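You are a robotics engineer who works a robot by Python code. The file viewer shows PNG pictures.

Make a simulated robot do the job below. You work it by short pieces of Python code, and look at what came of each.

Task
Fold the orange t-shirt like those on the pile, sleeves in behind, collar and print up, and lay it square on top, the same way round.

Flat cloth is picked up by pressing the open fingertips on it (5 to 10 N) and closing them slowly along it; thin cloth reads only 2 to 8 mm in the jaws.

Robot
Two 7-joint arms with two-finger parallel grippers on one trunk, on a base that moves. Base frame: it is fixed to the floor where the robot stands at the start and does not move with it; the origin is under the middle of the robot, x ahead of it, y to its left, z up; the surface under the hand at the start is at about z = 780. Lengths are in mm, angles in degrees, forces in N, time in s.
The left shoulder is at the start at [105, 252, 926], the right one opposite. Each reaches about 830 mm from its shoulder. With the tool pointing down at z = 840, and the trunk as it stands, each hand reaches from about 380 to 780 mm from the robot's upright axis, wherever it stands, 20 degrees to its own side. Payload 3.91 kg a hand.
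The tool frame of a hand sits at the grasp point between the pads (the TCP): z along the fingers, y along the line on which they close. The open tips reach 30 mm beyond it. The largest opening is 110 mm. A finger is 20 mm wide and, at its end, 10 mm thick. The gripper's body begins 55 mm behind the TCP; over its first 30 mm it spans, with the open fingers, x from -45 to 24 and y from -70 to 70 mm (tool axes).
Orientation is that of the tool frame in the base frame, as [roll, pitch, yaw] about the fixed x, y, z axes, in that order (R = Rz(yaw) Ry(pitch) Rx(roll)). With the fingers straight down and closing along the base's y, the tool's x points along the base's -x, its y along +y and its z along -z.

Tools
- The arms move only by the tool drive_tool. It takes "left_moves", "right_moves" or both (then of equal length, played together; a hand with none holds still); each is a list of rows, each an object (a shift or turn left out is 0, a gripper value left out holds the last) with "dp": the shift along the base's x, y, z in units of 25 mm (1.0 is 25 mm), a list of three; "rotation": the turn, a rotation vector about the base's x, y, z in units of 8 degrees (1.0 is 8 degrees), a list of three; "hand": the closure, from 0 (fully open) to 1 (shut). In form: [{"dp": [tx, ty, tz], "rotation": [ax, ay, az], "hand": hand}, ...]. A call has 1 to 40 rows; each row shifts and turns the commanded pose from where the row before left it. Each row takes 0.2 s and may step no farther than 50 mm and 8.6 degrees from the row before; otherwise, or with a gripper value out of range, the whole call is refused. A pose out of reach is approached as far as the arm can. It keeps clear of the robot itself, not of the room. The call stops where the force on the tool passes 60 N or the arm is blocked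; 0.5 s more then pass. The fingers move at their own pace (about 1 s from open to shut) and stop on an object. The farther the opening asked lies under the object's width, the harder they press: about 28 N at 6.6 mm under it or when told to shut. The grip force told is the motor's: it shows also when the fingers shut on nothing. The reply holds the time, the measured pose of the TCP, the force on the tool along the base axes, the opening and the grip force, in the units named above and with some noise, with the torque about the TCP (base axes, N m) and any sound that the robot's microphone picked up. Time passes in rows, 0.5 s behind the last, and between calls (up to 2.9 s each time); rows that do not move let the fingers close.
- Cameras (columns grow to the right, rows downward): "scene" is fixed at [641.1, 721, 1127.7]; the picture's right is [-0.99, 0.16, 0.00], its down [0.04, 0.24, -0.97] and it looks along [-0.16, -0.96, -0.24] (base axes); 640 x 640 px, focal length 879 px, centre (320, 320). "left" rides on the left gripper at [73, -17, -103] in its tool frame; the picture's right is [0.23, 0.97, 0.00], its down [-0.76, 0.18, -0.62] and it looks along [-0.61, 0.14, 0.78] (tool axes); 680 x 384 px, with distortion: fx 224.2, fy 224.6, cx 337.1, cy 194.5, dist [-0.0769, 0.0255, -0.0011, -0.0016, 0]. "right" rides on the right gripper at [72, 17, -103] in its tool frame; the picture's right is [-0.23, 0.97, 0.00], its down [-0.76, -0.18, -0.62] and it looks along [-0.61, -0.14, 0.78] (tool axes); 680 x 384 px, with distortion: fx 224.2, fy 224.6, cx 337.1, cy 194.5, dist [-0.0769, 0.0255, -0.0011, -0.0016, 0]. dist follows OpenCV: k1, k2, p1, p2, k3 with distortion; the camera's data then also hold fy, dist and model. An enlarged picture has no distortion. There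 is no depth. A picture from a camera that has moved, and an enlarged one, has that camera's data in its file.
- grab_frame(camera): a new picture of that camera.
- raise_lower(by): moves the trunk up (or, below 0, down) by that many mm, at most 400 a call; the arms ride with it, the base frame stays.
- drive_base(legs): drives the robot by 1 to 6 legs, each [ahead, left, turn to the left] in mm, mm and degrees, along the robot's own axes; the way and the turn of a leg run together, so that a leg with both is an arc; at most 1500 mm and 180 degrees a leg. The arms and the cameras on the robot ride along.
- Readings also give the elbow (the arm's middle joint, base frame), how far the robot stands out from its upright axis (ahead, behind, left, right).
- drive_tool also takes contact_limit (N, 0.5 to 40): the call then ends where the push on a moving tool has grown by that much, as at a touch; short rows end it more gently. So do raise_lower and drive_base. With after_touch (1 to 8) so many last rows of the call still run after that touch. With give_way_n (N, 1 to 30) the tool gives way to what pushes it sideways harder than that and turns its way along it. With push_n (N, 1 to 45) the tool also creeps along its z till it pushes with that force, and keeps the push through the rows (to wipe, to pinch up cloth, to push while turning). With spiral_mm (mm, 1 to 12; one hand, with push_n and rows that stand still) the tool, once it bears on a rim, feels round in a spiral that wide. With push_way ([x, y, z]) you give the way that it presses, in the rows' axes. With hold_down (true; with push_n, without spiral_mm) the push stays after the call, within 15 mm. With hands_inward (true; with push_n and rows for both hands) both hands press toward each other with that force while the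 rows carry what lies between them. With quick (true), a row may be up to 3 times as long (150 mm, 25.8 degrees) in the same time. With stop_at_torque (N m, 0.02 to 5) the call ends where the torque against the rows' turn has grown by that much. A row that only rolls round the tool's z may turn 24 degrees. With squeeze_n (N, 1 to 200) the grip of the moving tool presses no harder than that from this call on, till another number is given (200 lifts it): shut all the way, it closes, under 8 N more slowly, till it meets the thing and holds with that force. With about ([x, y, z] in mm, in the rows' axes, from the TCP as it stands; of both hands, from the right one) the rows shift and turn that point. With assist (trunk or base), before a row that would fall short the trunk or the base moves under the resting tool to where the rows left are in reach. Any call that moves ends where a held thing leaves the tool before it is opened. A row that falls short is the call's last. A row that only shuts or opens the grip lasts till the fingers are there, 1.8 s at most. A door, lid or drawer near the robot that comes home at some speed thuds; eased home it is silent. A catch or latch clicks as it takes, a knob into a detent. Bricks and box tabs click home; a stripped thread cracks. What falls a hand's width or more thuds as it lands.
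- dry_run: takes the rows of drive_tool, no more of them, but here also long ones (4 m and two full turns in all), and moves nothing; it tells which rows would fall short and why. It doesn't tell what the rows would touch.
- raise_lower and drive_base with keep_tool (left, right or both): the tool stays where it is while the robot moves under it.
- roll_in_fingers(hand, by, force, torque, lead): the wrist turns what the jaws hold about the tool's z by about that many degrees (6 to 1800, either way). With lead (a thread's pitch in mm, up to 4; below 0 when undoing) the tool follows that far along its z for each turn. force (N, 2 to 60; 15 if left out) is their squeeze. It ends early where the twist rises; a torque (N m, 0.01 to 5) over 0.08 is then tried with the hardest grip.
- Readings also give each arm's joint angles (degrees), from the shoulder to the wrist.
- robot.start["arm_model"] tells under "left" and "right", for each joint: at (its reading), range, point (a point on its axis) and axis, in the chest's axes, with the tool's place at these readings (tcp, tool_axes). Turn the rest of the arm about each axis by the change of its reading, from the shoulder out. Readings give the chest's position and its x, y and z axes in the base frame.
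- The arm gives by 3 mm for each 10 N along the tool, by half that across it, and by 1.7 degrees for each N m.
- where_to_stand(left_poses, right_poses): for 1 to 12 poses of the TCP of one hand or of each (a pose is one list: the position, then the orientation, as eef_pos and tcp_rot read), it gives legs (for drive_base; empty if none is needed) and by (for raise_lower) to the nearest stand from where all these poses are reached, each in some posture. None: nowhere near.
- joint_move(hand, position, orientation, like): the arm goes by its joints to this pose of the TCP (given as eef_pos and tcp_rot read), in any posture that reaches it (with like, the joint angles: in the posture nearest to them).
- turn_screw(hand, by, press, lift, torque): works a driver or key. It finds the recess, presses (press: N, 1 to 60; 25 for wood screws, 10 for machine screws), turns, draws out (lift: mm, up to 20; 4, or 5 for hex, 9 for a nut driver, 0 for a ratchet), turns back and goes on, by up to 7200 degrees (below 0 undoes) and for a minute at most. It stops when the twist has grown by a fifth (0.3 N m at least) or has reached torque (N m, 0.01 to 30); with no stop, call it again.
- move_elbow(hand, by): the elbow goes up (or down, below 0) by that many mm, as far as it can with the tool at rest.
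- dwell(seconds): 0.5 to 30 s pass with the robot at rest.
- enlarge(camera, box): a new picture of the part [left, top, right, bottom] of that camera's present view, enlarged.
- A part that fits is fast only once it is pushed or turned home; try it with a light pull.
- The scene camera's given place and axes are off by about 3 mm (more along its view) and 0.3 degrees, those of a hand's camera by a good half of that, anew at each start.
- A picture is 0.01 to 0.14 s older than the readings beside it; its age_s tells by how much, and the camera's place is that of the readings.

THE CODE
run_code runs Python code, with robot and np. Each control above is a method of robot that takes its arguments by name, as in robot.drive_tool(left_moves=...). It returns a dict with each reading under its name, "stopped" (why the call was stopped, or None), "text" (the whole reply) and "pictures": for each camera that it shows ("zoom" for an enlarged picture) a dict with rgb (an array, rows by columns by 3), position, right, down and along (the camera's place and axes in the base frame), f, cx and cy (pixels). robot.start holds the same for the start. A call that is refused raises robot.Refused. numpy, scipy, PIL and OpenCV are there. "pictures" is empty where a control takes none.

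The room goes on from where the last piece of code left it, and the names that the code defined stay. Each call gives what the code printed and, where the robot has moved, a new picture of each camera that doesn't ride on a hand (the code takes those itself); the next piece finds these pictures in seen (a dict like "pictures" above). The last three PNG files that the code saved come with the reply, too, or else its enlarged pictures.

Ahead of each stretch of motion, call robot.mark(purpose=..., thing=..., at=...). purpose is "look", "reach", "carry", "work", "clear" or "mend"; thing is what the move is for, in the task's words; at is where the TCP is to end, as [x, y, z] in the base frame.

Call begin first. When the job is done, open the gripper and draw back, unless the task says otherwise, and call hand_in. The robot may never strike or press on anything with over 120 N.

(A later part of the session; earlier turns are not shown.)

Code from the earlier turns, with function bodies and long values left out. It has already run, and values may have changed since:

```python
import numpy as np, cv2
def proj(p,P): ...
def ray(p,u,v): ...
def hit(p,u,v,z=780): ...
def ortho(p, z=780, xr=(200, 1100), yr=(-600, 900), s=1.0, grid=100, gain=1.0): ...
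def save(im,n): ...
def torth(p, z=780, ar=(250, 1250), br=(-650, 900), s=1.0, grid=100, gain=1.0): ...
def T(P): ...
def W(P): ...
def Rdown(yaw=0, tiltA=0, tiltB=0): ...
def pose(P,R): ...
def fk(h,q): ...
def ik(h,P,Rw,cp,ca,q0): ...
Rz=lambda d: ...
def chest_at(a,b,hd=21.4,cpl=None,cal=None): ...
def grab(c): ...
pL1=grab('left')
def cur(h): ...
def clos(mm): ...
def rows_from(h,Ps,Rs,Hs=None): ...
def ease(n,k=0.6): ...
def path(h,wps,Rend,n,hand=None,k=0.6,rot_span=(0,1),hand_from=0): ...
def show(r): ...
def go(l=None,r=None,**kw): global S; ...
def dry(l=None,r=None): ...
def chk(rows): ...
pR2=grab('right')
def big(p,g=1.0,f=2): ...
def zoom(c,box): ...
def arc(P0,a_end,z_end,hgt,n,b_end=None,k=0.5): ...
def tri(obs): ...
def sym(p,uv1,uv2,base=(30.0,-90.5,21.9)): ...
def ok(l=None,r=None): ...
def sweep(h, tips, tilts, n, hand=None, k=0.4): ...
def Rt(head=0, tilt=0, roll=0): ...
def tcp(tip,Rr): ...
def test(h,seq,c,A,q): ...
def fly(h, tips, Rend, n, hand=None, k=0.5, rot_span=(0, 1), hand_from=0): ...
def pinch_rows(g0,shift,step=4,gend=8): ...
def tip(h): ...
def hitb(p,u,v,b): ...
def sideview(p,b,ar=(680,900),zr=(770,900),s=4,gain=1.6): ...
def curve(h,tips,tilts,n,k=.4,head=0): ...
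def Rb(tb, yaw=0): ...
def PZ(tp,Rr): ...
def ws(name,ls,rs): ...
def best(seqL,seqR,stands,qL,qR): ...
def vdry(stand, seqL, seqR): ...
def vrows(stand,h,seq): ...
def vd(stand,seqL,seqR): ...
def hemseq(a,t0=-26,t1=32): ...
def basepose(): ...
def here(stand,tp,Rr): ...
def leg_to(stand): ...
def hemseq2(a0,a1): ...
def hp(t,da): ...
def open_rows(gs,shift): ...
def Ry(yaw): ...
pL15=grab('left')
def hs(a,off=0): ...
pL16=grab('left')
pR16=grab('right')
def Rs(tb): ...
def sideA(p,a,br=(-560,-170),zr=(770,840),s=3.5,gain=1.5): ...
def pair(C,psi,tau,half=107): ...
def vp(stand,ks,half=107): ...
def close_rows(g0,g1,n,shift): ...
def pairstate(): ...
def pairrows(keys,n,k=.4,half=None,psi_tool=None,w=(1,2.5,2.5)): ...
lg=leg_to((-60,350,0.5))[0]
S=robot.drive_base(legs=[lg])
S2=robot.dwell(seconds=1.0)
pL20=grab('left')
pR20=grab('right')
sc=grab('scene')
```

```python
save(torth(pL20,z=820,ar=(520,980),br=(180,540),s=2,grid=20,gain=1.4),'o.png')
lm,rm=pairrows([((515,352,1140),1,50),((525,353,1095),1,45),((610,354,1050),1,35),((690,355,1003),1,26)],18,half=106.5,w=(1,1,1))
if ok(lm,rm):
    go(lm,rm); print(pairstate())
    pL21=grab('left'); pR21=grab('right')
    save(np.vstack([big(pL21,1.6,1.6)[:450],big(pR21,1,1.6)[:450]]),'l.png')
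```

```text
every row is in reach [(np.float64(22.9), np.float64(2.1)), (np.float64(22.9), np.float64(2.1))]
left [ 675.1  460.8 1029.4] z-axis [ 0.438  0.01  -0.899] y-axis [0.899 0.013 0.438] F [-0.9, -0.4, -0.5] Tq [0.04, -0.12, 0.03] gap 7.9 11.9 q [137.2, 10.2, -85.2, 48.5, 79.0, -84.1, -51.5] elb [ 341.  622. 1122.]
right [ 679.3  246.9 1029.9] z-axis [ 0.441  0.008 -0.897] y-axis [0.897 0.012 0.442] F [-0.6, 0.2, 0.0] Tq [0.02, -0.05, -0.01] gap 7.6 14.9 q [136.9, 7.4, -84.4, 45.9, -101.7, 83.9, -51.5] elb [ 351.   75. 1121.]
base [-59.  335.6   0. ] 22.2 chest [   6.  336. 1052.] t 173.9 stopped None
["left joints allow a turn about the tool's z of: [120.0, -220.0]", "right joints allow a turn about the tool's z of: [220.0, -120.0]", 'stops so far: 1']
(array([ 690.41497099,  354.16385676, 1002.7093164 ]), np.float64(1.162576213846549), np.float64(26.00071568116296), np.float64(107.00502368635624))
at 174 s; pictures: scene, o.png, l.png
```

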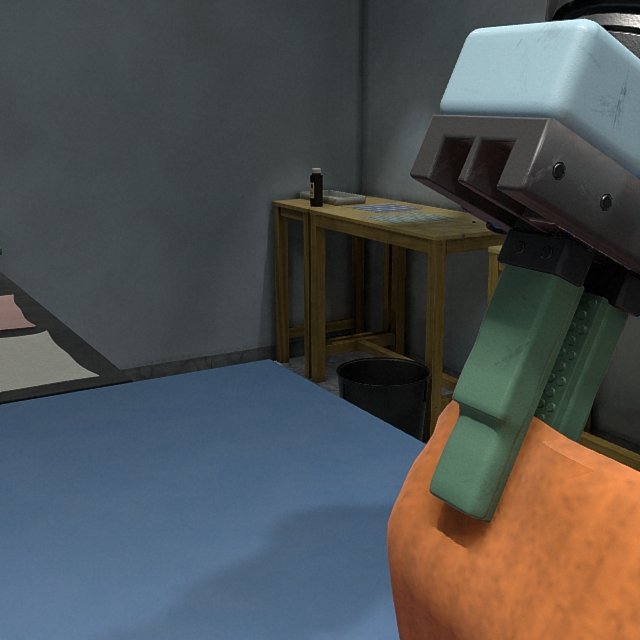

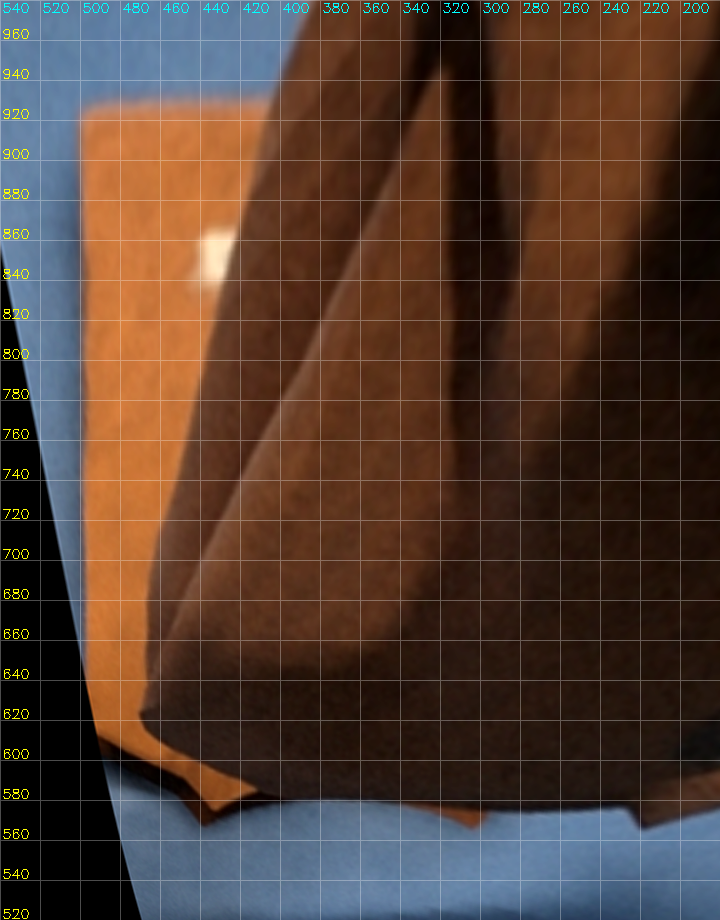

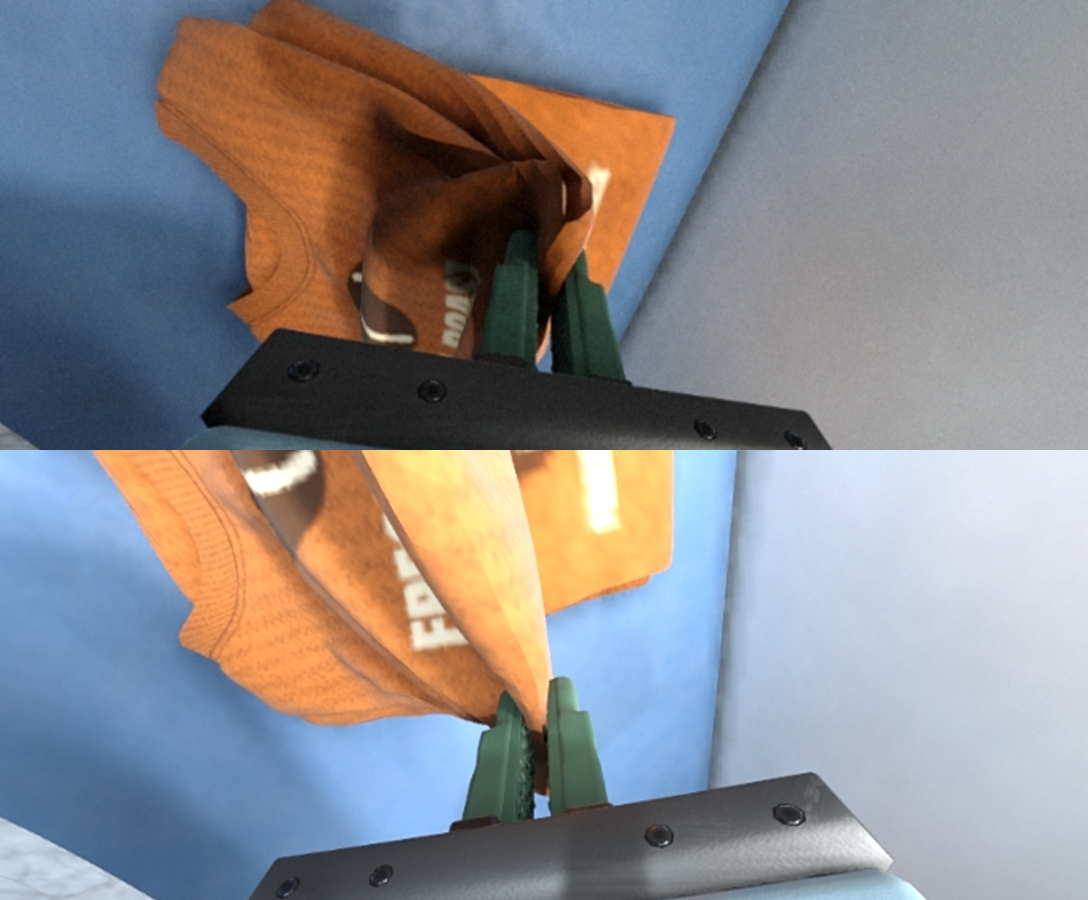

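```python
save(np.hstack([torth(pL21,z=815,ar=(460,980),br=(160,560),s=1.8,grid=20,gain=1.4),torth(pR21,z=815,ar=(460,980),br=(160,560),s=1.8,grid=20)]),'o.png')
save(big(zoom('left',[60,0,380,230]),1.8,2),'l.png')
print('right collar tip',tri([(pL21,230/1.6,307/1.6),(pR21,180/1.6,(640-450)/1.6)]))
print(T(pL21['position']),T(pR21['position']))
```

```text
right collar tip (array([523., 295., 811.]), [0.1, 0.1])
[ 612.73919913  532.21910324 1115.2       ] [ 648.32877584  318.82071517 1129.2       ]
at 174 s; pictures: o.png, l.png
```

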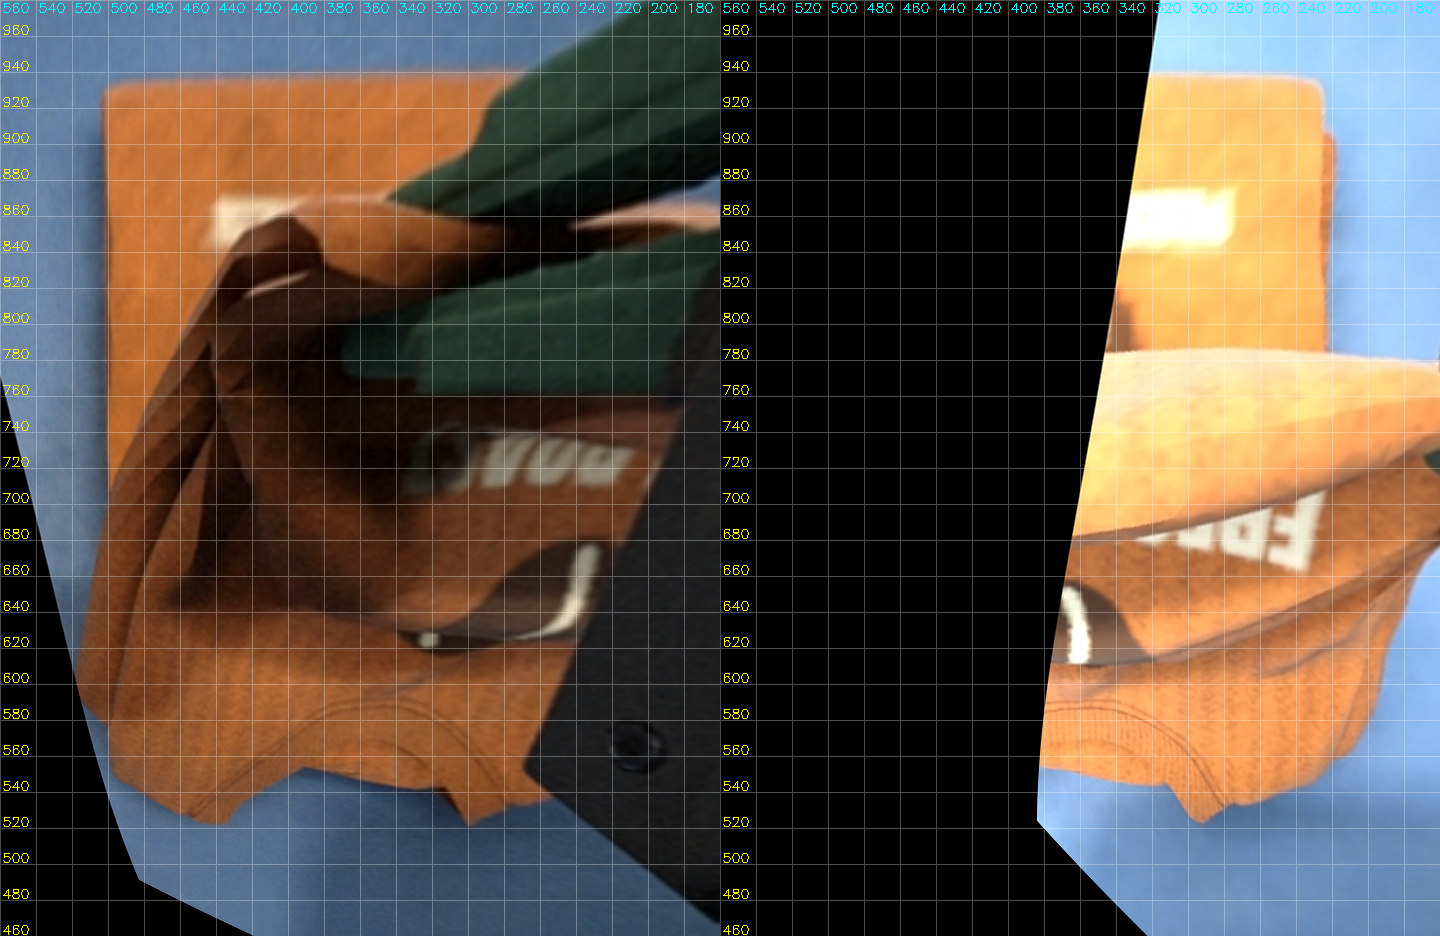

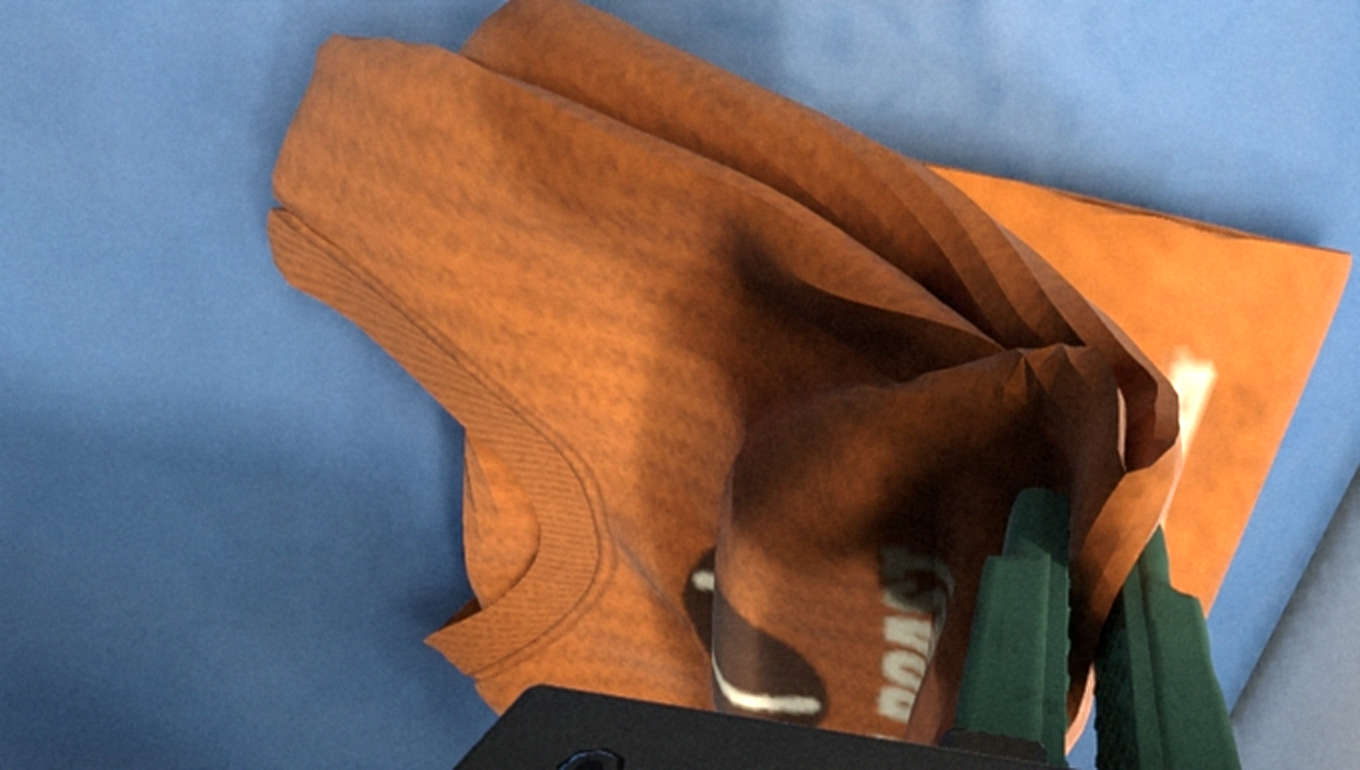

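```python
import inspect
print(pairstate(), basepose())
pl=grab('left'); pr=grab('right'); ps=grab('scene')
save(big(pl,1.0,2),'l.png'); save(big(pr,1.0,2),'r.png'); save(big(ps,1.0,1),'s.png')
```

```text
(array([ 690.41497099,  354.16385676, 1002.7093164 ]), np.float64(1.162576213846549), np.float64(26.00071568116296), np.float64(107.00502368635624)) (np.float64(-59.02664517019899), np.float64(335.5732783759032), 0.8000000000000007)
at 174 s; pictures: l.png, r.png, s.png
```

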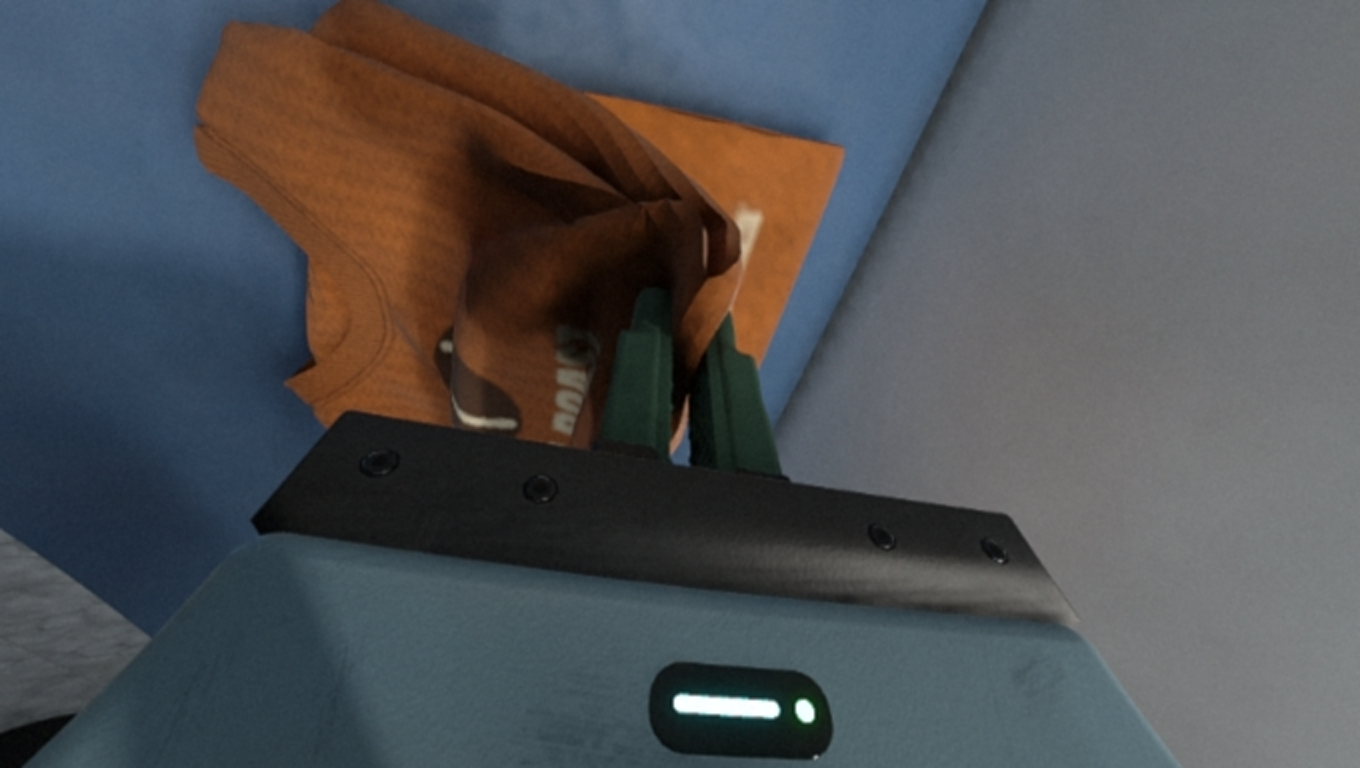

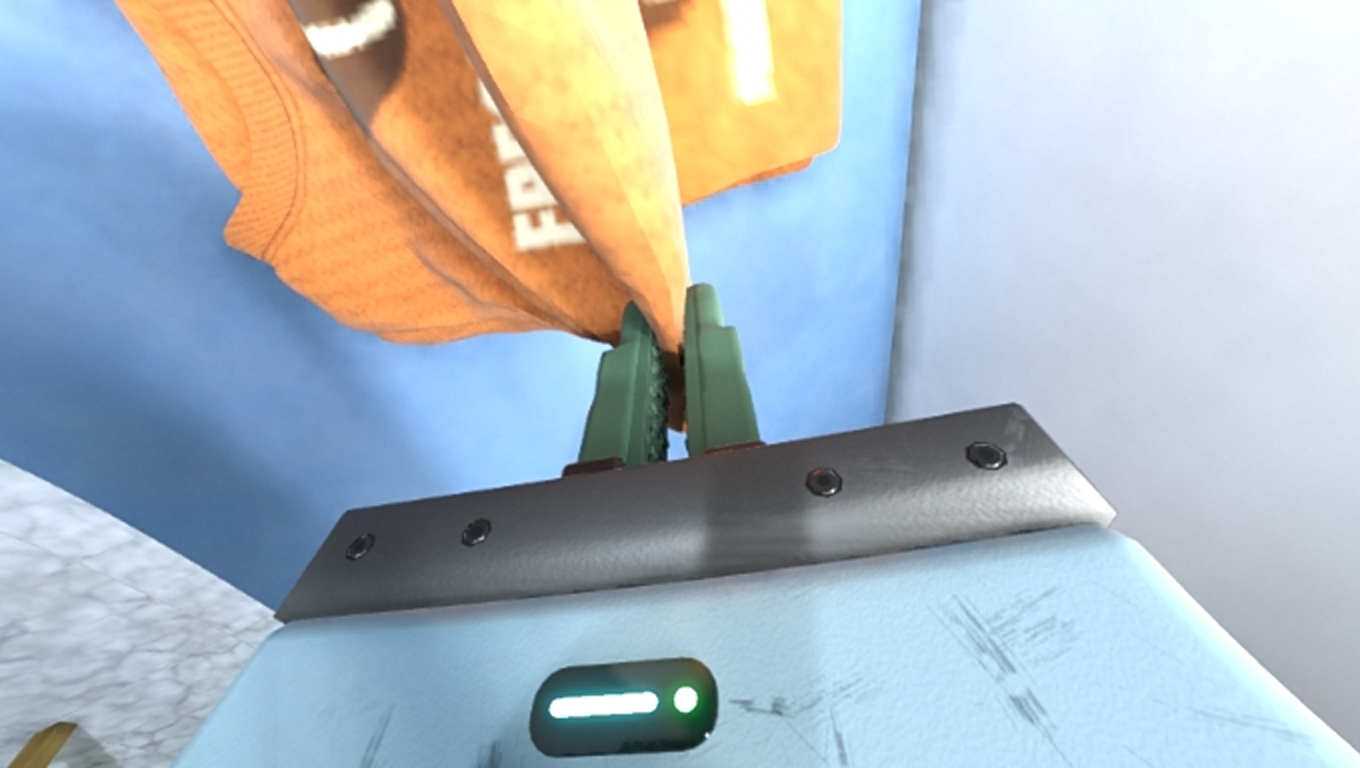

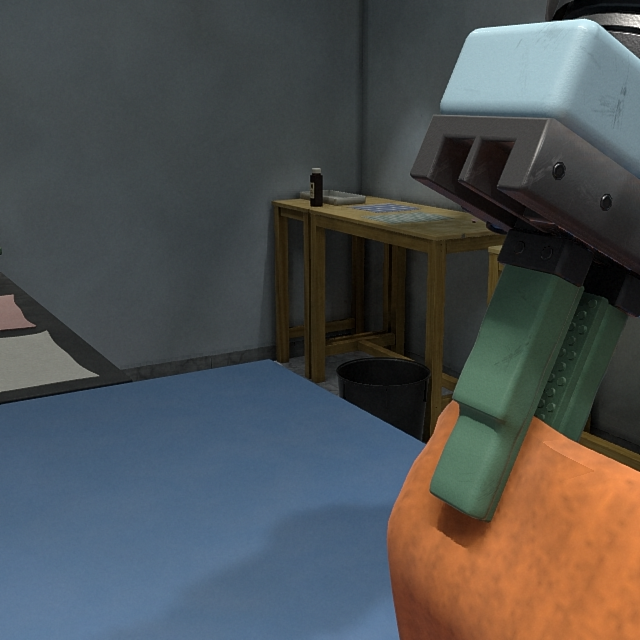

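```python
ks=[((690,354,1003),1.2,26),((760,354,950),1,15),((840,354,880),.5,5),((885,354,850),.5,0),((905,354,843),.5,0),((945,354,843),.5,10)]
for st in [(215,345,0),(226,345,0),(236,345,0)]:
    print(st,vp(st,ks), leg_to(st))
print(S['text'])
```

```text
(215, 345, 0) OK ([274.08800417895844, 7.513501596040516, -0.8000000000000007], array([274.13155174,   5.59979331,   0.        ]))
(226, 345, 0) OK ([285.08782546949146, 7.436707108952765, -0.8000000000000007], array([285.1304795 ,   5.44620932,   0.        ]))
(236, 345, 0) OK ([295.0876630063397, 7.366893938872992, -0.8000000000000007], array([295.12950474,   5.30658752,   0.        ]))
clock: 173.9
left_eef_pos: [460.4, 675.4, 1029.4]
left_tcp_rot: [154.0, -0.2, 112.3]
left_ft_force: [-0.9, -0.4, -0.5]
left_ft_torque: [0.04, -0.12, 0.03]
left_finger_gap: 7.9
left_grasp_force: 11.9
left_joint angles: [137.2, 10.2, -85.2, 48.5, 79.0, -84.1, -51.5]
left_elbow: [90.9, 703.9, 1122.1]
right_eef_pos: [542.4, 477.8, 1029.9]
right_tcp_rot: [153.8, -0.1, 112.2]
right_ft_force: [-0.6, 0.2, 0.0]
right_ft_torque: [0.02, -0.05, -0.01]
right_finger_gap: 7.6
right_grasp_force: 14.9
right_joint angles: [136.9, 7.4, -84.4, 45.9, -101.7, 83.9, -51.5]
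right_elbow: [298.9, 198.1, 1121.2]
left joints allow a turn about the tool's z of: [120.0, -220.0]
right joints allow a turn about the tool's z of: [220.0, -120.0]
trunk travel left (down, up): [-303.0, 212.0]
robot x, y, heading: [-177.4, 290.9, 22.2]
stands out: [760.0, 320.0, 350.0, 340.0]
chest position: [-116.9, 314.9, 1051.8]
chest axes: [[0.7723, 0.3146, -0.5519], [-0.3773, 0.9261, 0.0], [0.5111, 0.2083, 0.8339]]
stops so far: 1
at 174 s; pictures: scene
```

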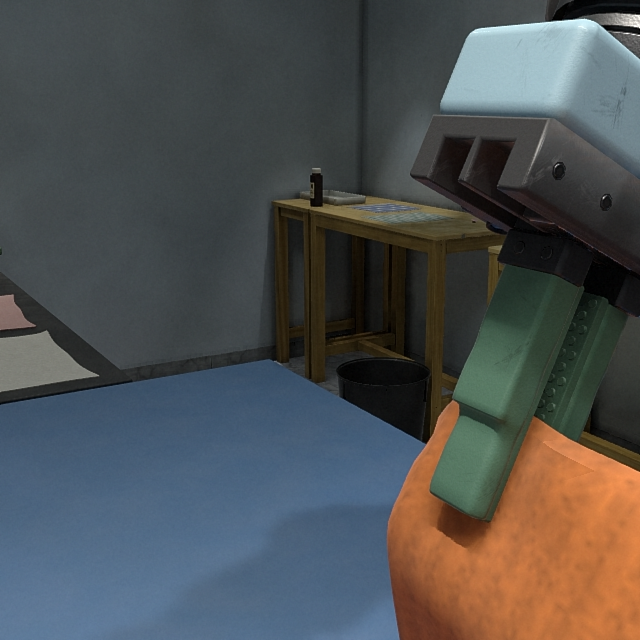

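```python
def sheet(names,cols=3,g=1.3):
    ims=[]
    for nme in names:
        im=np.clip(globals()[nme]['rgb']*g,0,255).astype(np.uint8).copy()
        im=cv2.resize(im,(680,384)); cv2.putText(im,nme,(5,20),0,.7,(0,255,0),2); ims.append(im)
    while len(ims)%cols: ims.append(np.zeros_like(ims[0]))
    return np.vstack([np.hstack(ims[i:i+cols]) for i in range(0,len(ims),cols)])
save(sheet(['pL0','pR0','pL1','pR1','pL12','pR12','pL20','pR20','pL21'],3),'sheet.png')
```

```text
at 174 s; pictures: none, as the robot has not moved
```

```python
save(sheet(['pL0','pR0','pL1','pR1'],2),'a.png'); save(sheet(['pL12','pR12','pL20','pR20'],2),'b.png')
```

```text
at 174 s; pictures: a.png, b.png
```

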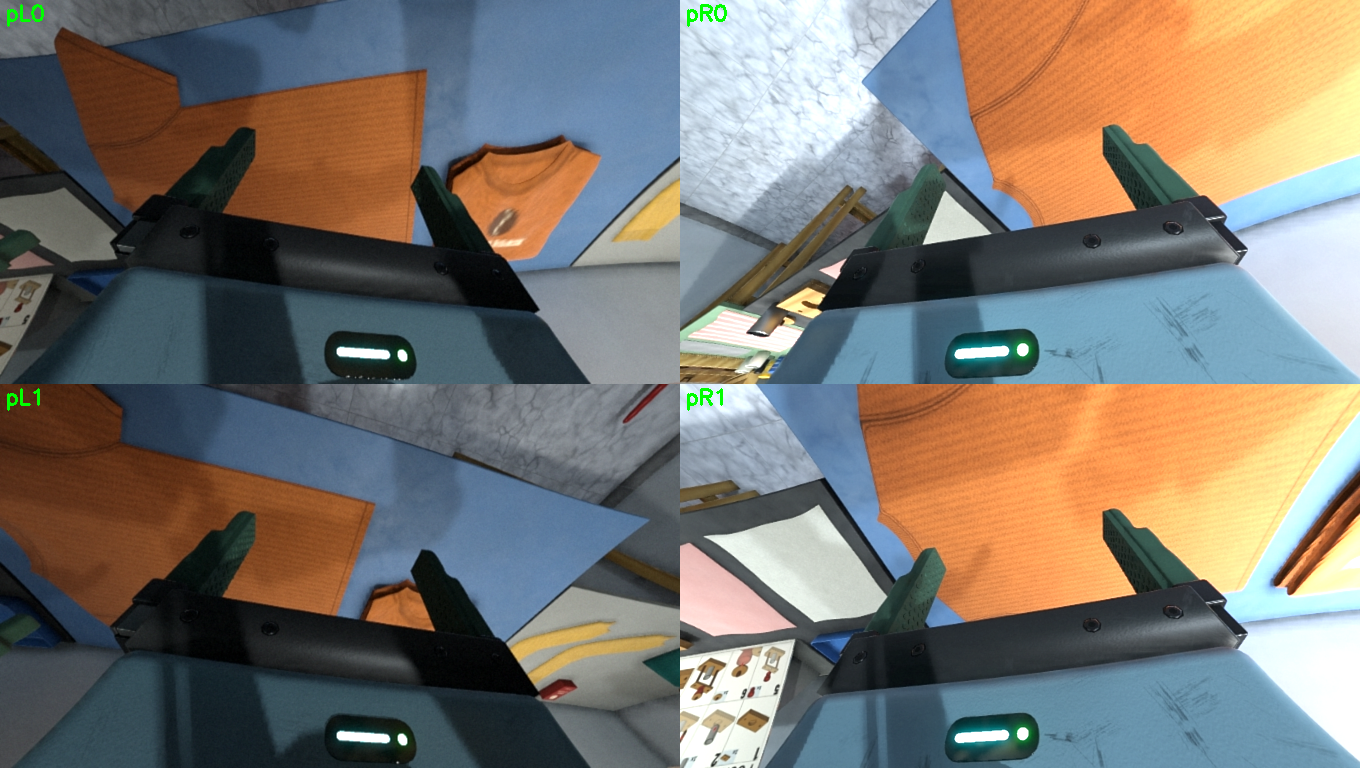

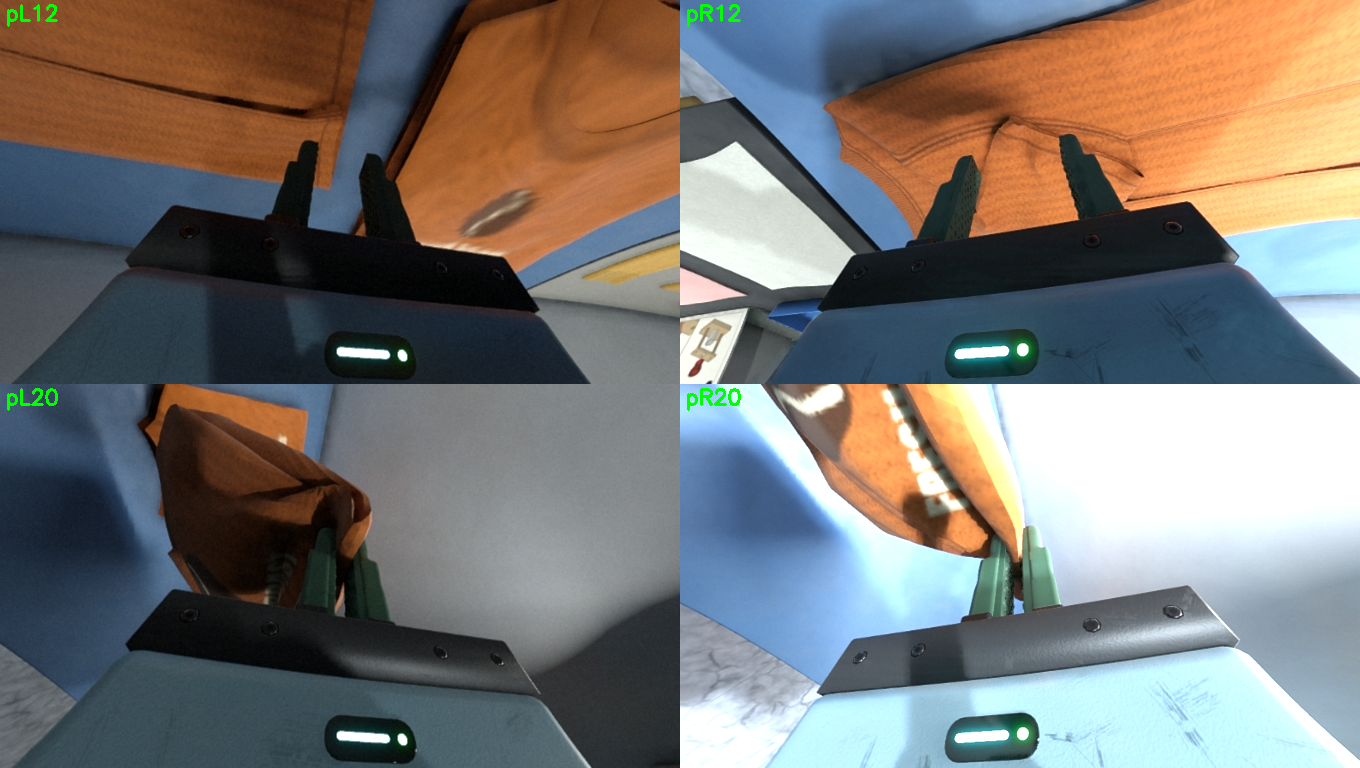

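```python
im=big(pL1,1.6,4)[150:500,1700:2500]; save(im,'a.png')
for uv in [(455,70),(460,69)]:
    print(uv,hit(pL1,uv[0],uv[1],0))
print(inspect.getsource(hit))
for st in [(226,300,0),(226,280,0),(226,265,0),(235,265,0),(240,250,0)]:
    print(st,vp(st,ks))
for nme in ['S1','S2']:
    print(nme,globals()[nme].get('stands out'))
save(sheet(['pL2','pR2','pL3','pR3'],2),'b.png');save(sheet(['pL16','pR16','pL17','pR17'],2),'c.png')
```

```text
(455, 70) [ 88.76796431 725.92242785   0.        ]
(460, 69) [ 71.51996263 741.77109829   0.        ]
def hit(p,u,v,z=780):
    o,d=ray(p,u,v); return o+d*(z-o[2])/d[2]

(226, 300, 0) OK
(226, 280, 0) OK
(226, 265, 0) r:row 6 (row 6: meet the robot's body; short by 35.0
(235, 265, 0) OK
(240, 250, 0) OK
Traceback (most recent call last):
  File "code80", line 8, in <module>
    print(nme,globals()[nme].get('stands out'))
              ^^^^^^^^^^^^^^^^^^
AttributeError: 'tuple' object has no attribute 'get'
at 174 s; pictures: scene, a.png
```

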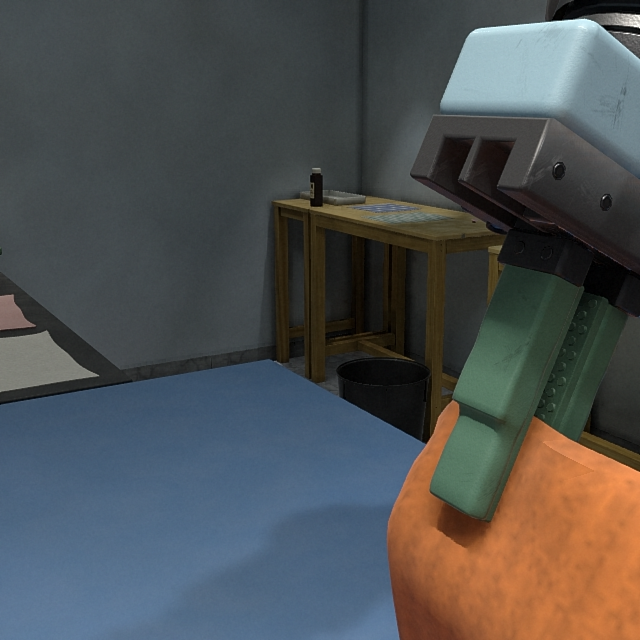

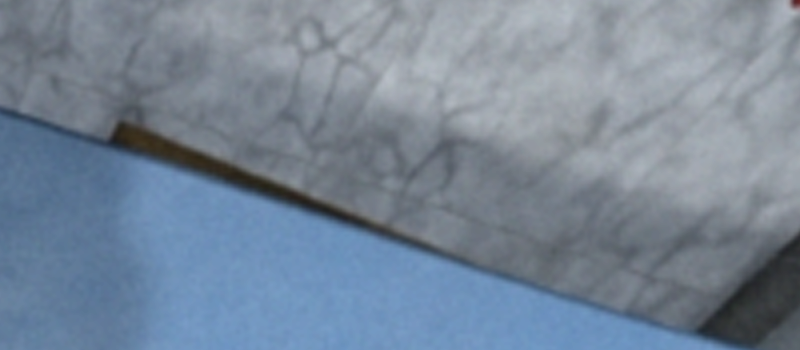

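```python
for a_ in (220,230,240):
    for b_ in (280,295,310):
        print((a_,b_),[vp((a_,b_,h_),ks)[:60] for h_ in (-1.5,1.5)])
print(S2.get('stands out') if isinstance(S2,dict) else S2)
save(sheet(['pL2','pR2','pL3','pR3'],2),'b.png');save(sheet(['pL16','pR16','pL17','pR17'],2),'c.png')
```

```text
(220, 280) ['r:row 5, 6 (row 5: the arm is stretched; short by 11.0', 'OK']
(220, 295) ['r:row 5, 6 (row 5: the arm is stretched; short by 4.0', 'OK']
(220, 310) ['OK', 'OK']
(230, 280) ["r:row 6 (row 6: meet the robot's body; short by 17.0", 'OK']
(230, 295) ['OK', 'OK']
(230, 310) ['OK', 'OK']
(240, 280) ['OK', 'OK']
(240, 295) ['OK', 'OK']
(240, 310) ['OK', 'OK']
[600.0, 320.0, 450.0, 450.0]
at 174 s; pictures: scene, b.png, c.png
```

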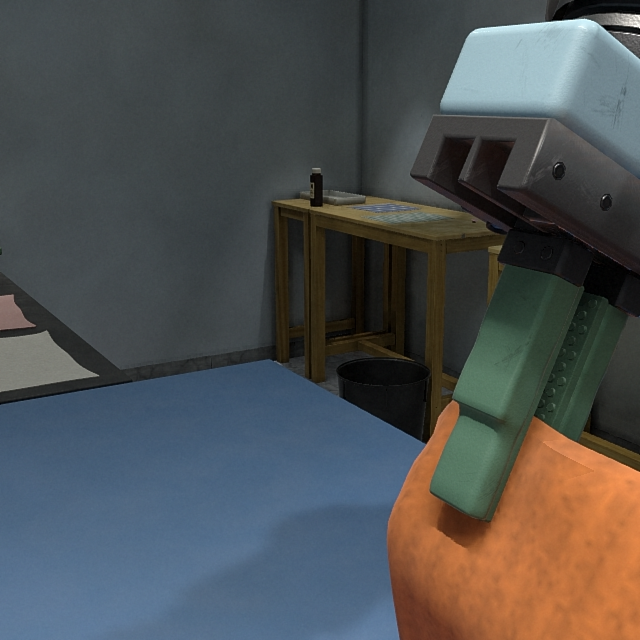

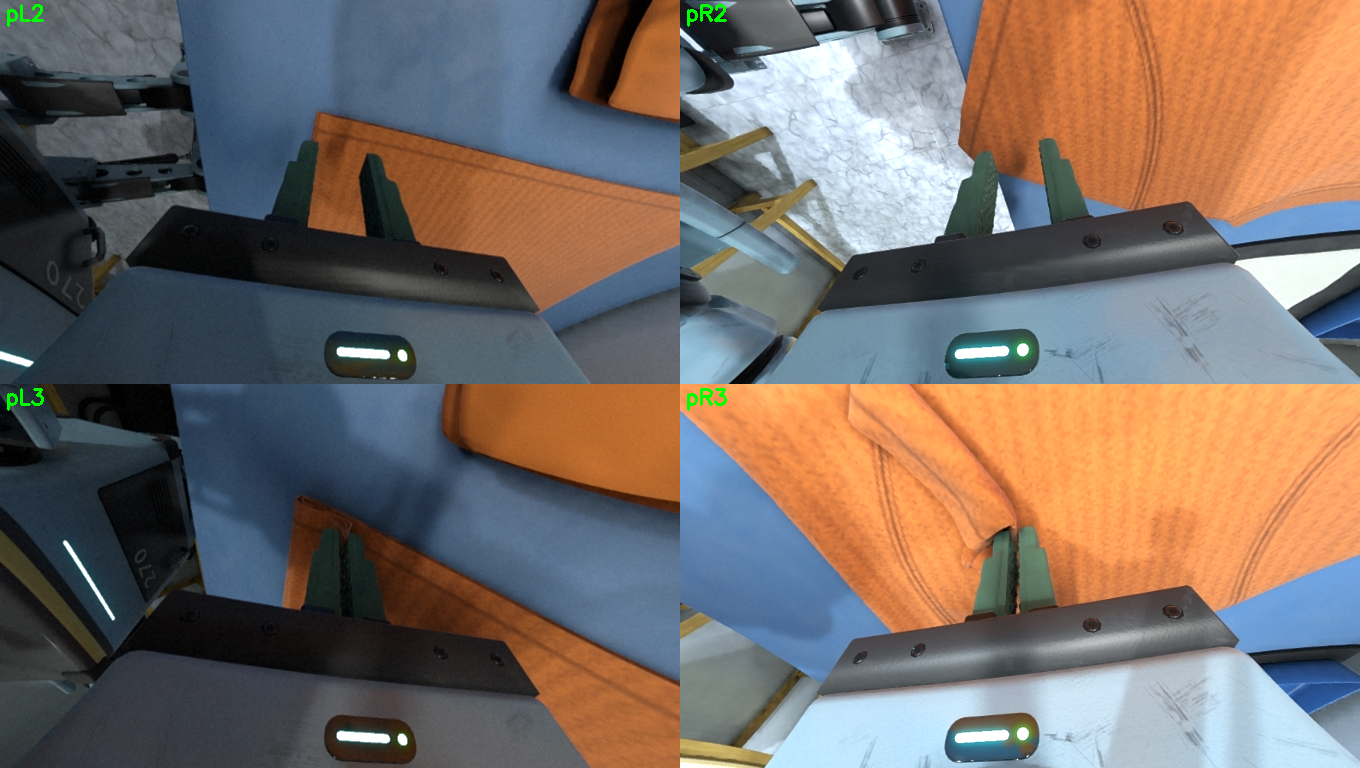

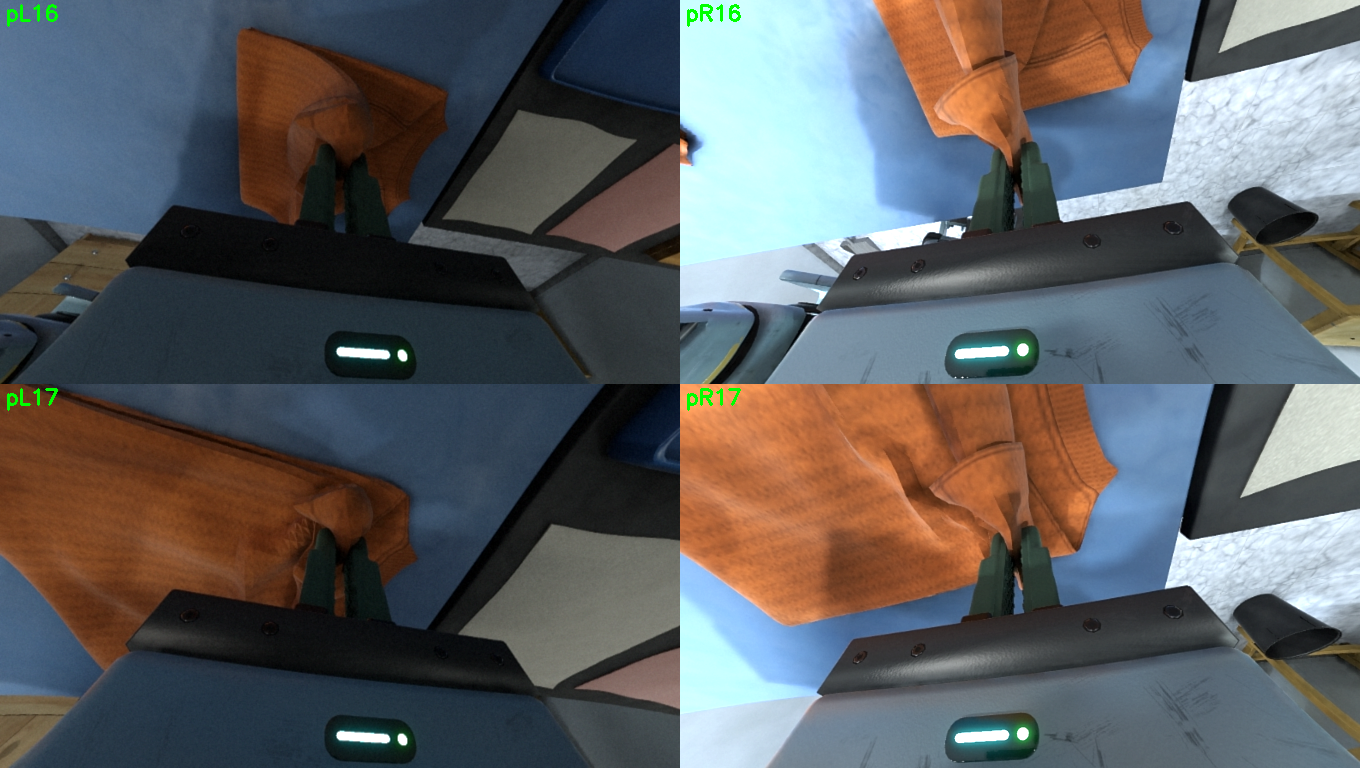

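```python
print('wheel', T(hit(pR2,225,40,60)).round(), T(hit(pR2,150,35,150)).round())
robot.mark(purpose='carry',thing='orange t-shirt onto the pile',at=[float(x) for x in W(np.array([900,461,873.]))])
lg=leg_to((231,305,0.5))[0]; print(lg)
S=robot.drive_base(legs=[lg],keep_tool='both'); show(S)
print(pairstate(),basepose())
pL22=grab('left'); pR22=grab('right')
save(big(pL22,1.2,2),'l.png'); save(big(pR22,.9,2),'r.png')
```

```text
wheel [  -3. -248.   60.] [-182. -183.  150.]
[289.6614775144555, -33.86152701796515, -0.3000000000000007]
left [ 675.7  461.6 1029.5] z-axis [ 0.438  0.008 -0.899] y-axis [0.899 0.017 0.438] F [-0.6, -0.4, -0.7] Tq [0.01, -0.12, 0.02] gap 7.9 11.4 q [143.4, 42.0, -79.3, 127.6, 90.4, -98.3, -4.3] elb [ 558.  761. 1137.]
right [ 679.7  246.9 1030.3] z-axis [ 0.437  0.008 -0.9  ] y-axis [0.899 0.017 0.437] F [-0.1, 0.2, -0.1] Tq [0.02, 0.01, 0.0] gap 7.6 14.9 q [143.1, 25.1, -79.7, 119.1, -91.3, 99.1, 2.9] elb [ 610.  -58. 1152.]
base [233.9 303.    0. ] 22.0 chest [ 297.  305. 1052.] t 180.5 stopped None
['stops so far: 1']
(array([ 690.80626983,  354.50564486, 1002.92472262]), np.float64(1.043058050735766), np.float64(25.99999999999998), np.float64(107.33962658164262)) (np.float64(233.86491402610446), np.float64(302.9551154669), 0.6000000000000014)
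at 181 s; pictures: scene, l.png, r.png
```

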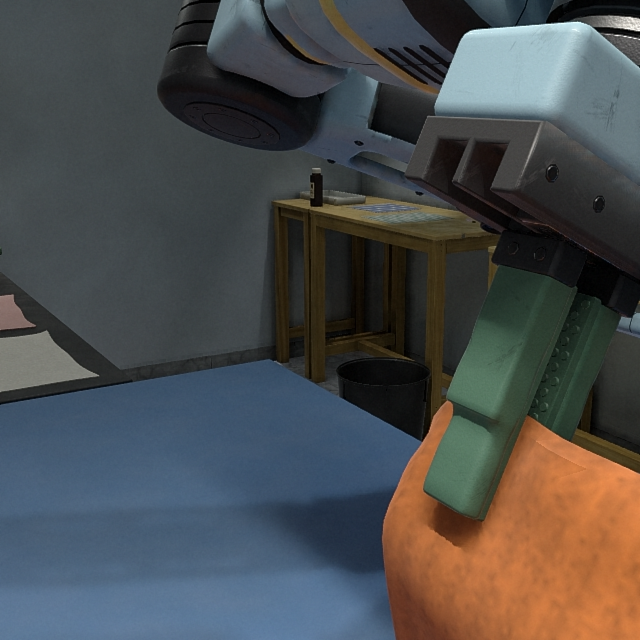

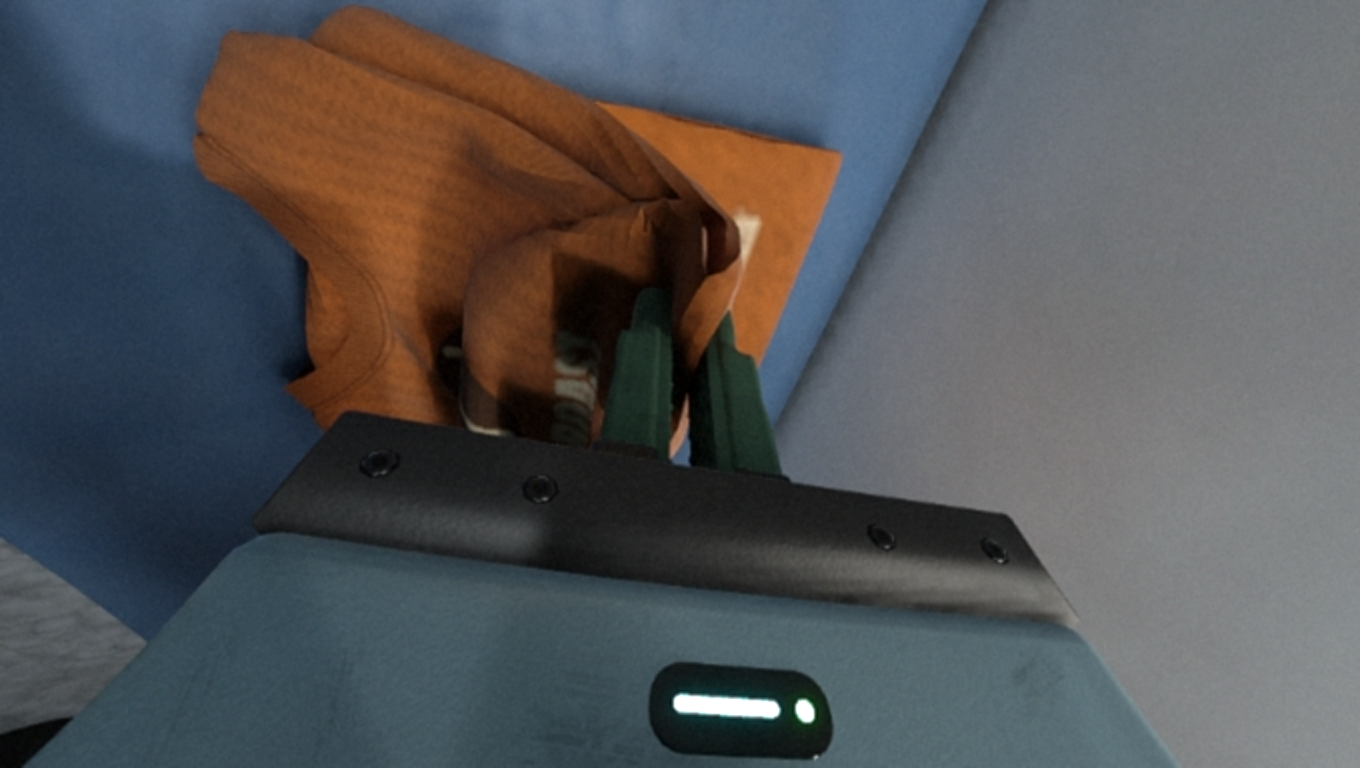

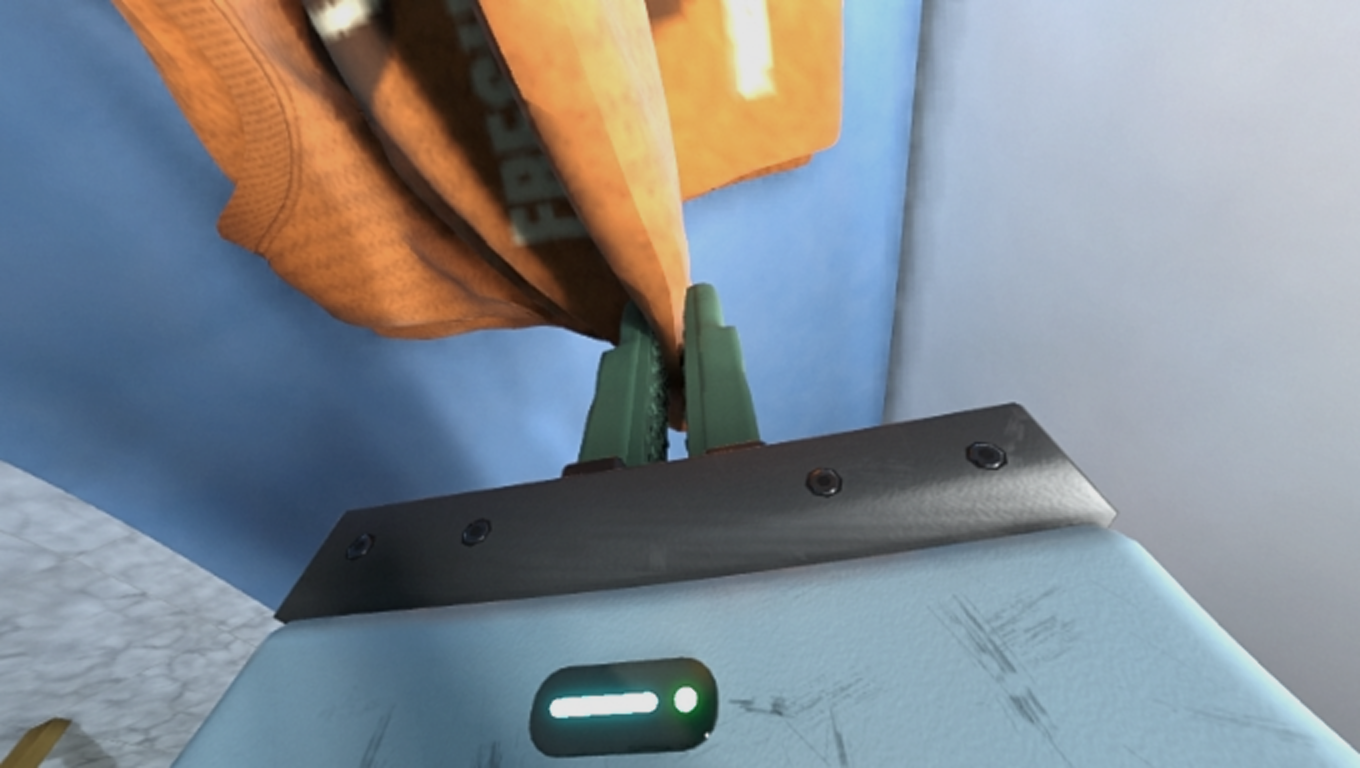

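```python
a=torth(pL22,820,(480,1000),(160,580),1.6,50,1.4); b=torth(pR22,820,(480,1000),(160,580),1.6,50,.9)
save(np.hstack([a,b]),'a.png')
lm,rm=pairrows([((760,354,955),1,15),((835,355,890),.7,5),((872,356,858),.5,0)],14,w=(1,1,1))
ok(lm,rm)
```

```text
every row is in reach [(np.float64(21.1), np.float64(2.3)), (np.float64(20.9), np.float64(2.3))]
at 181 s; pictures: scene, a.png
```

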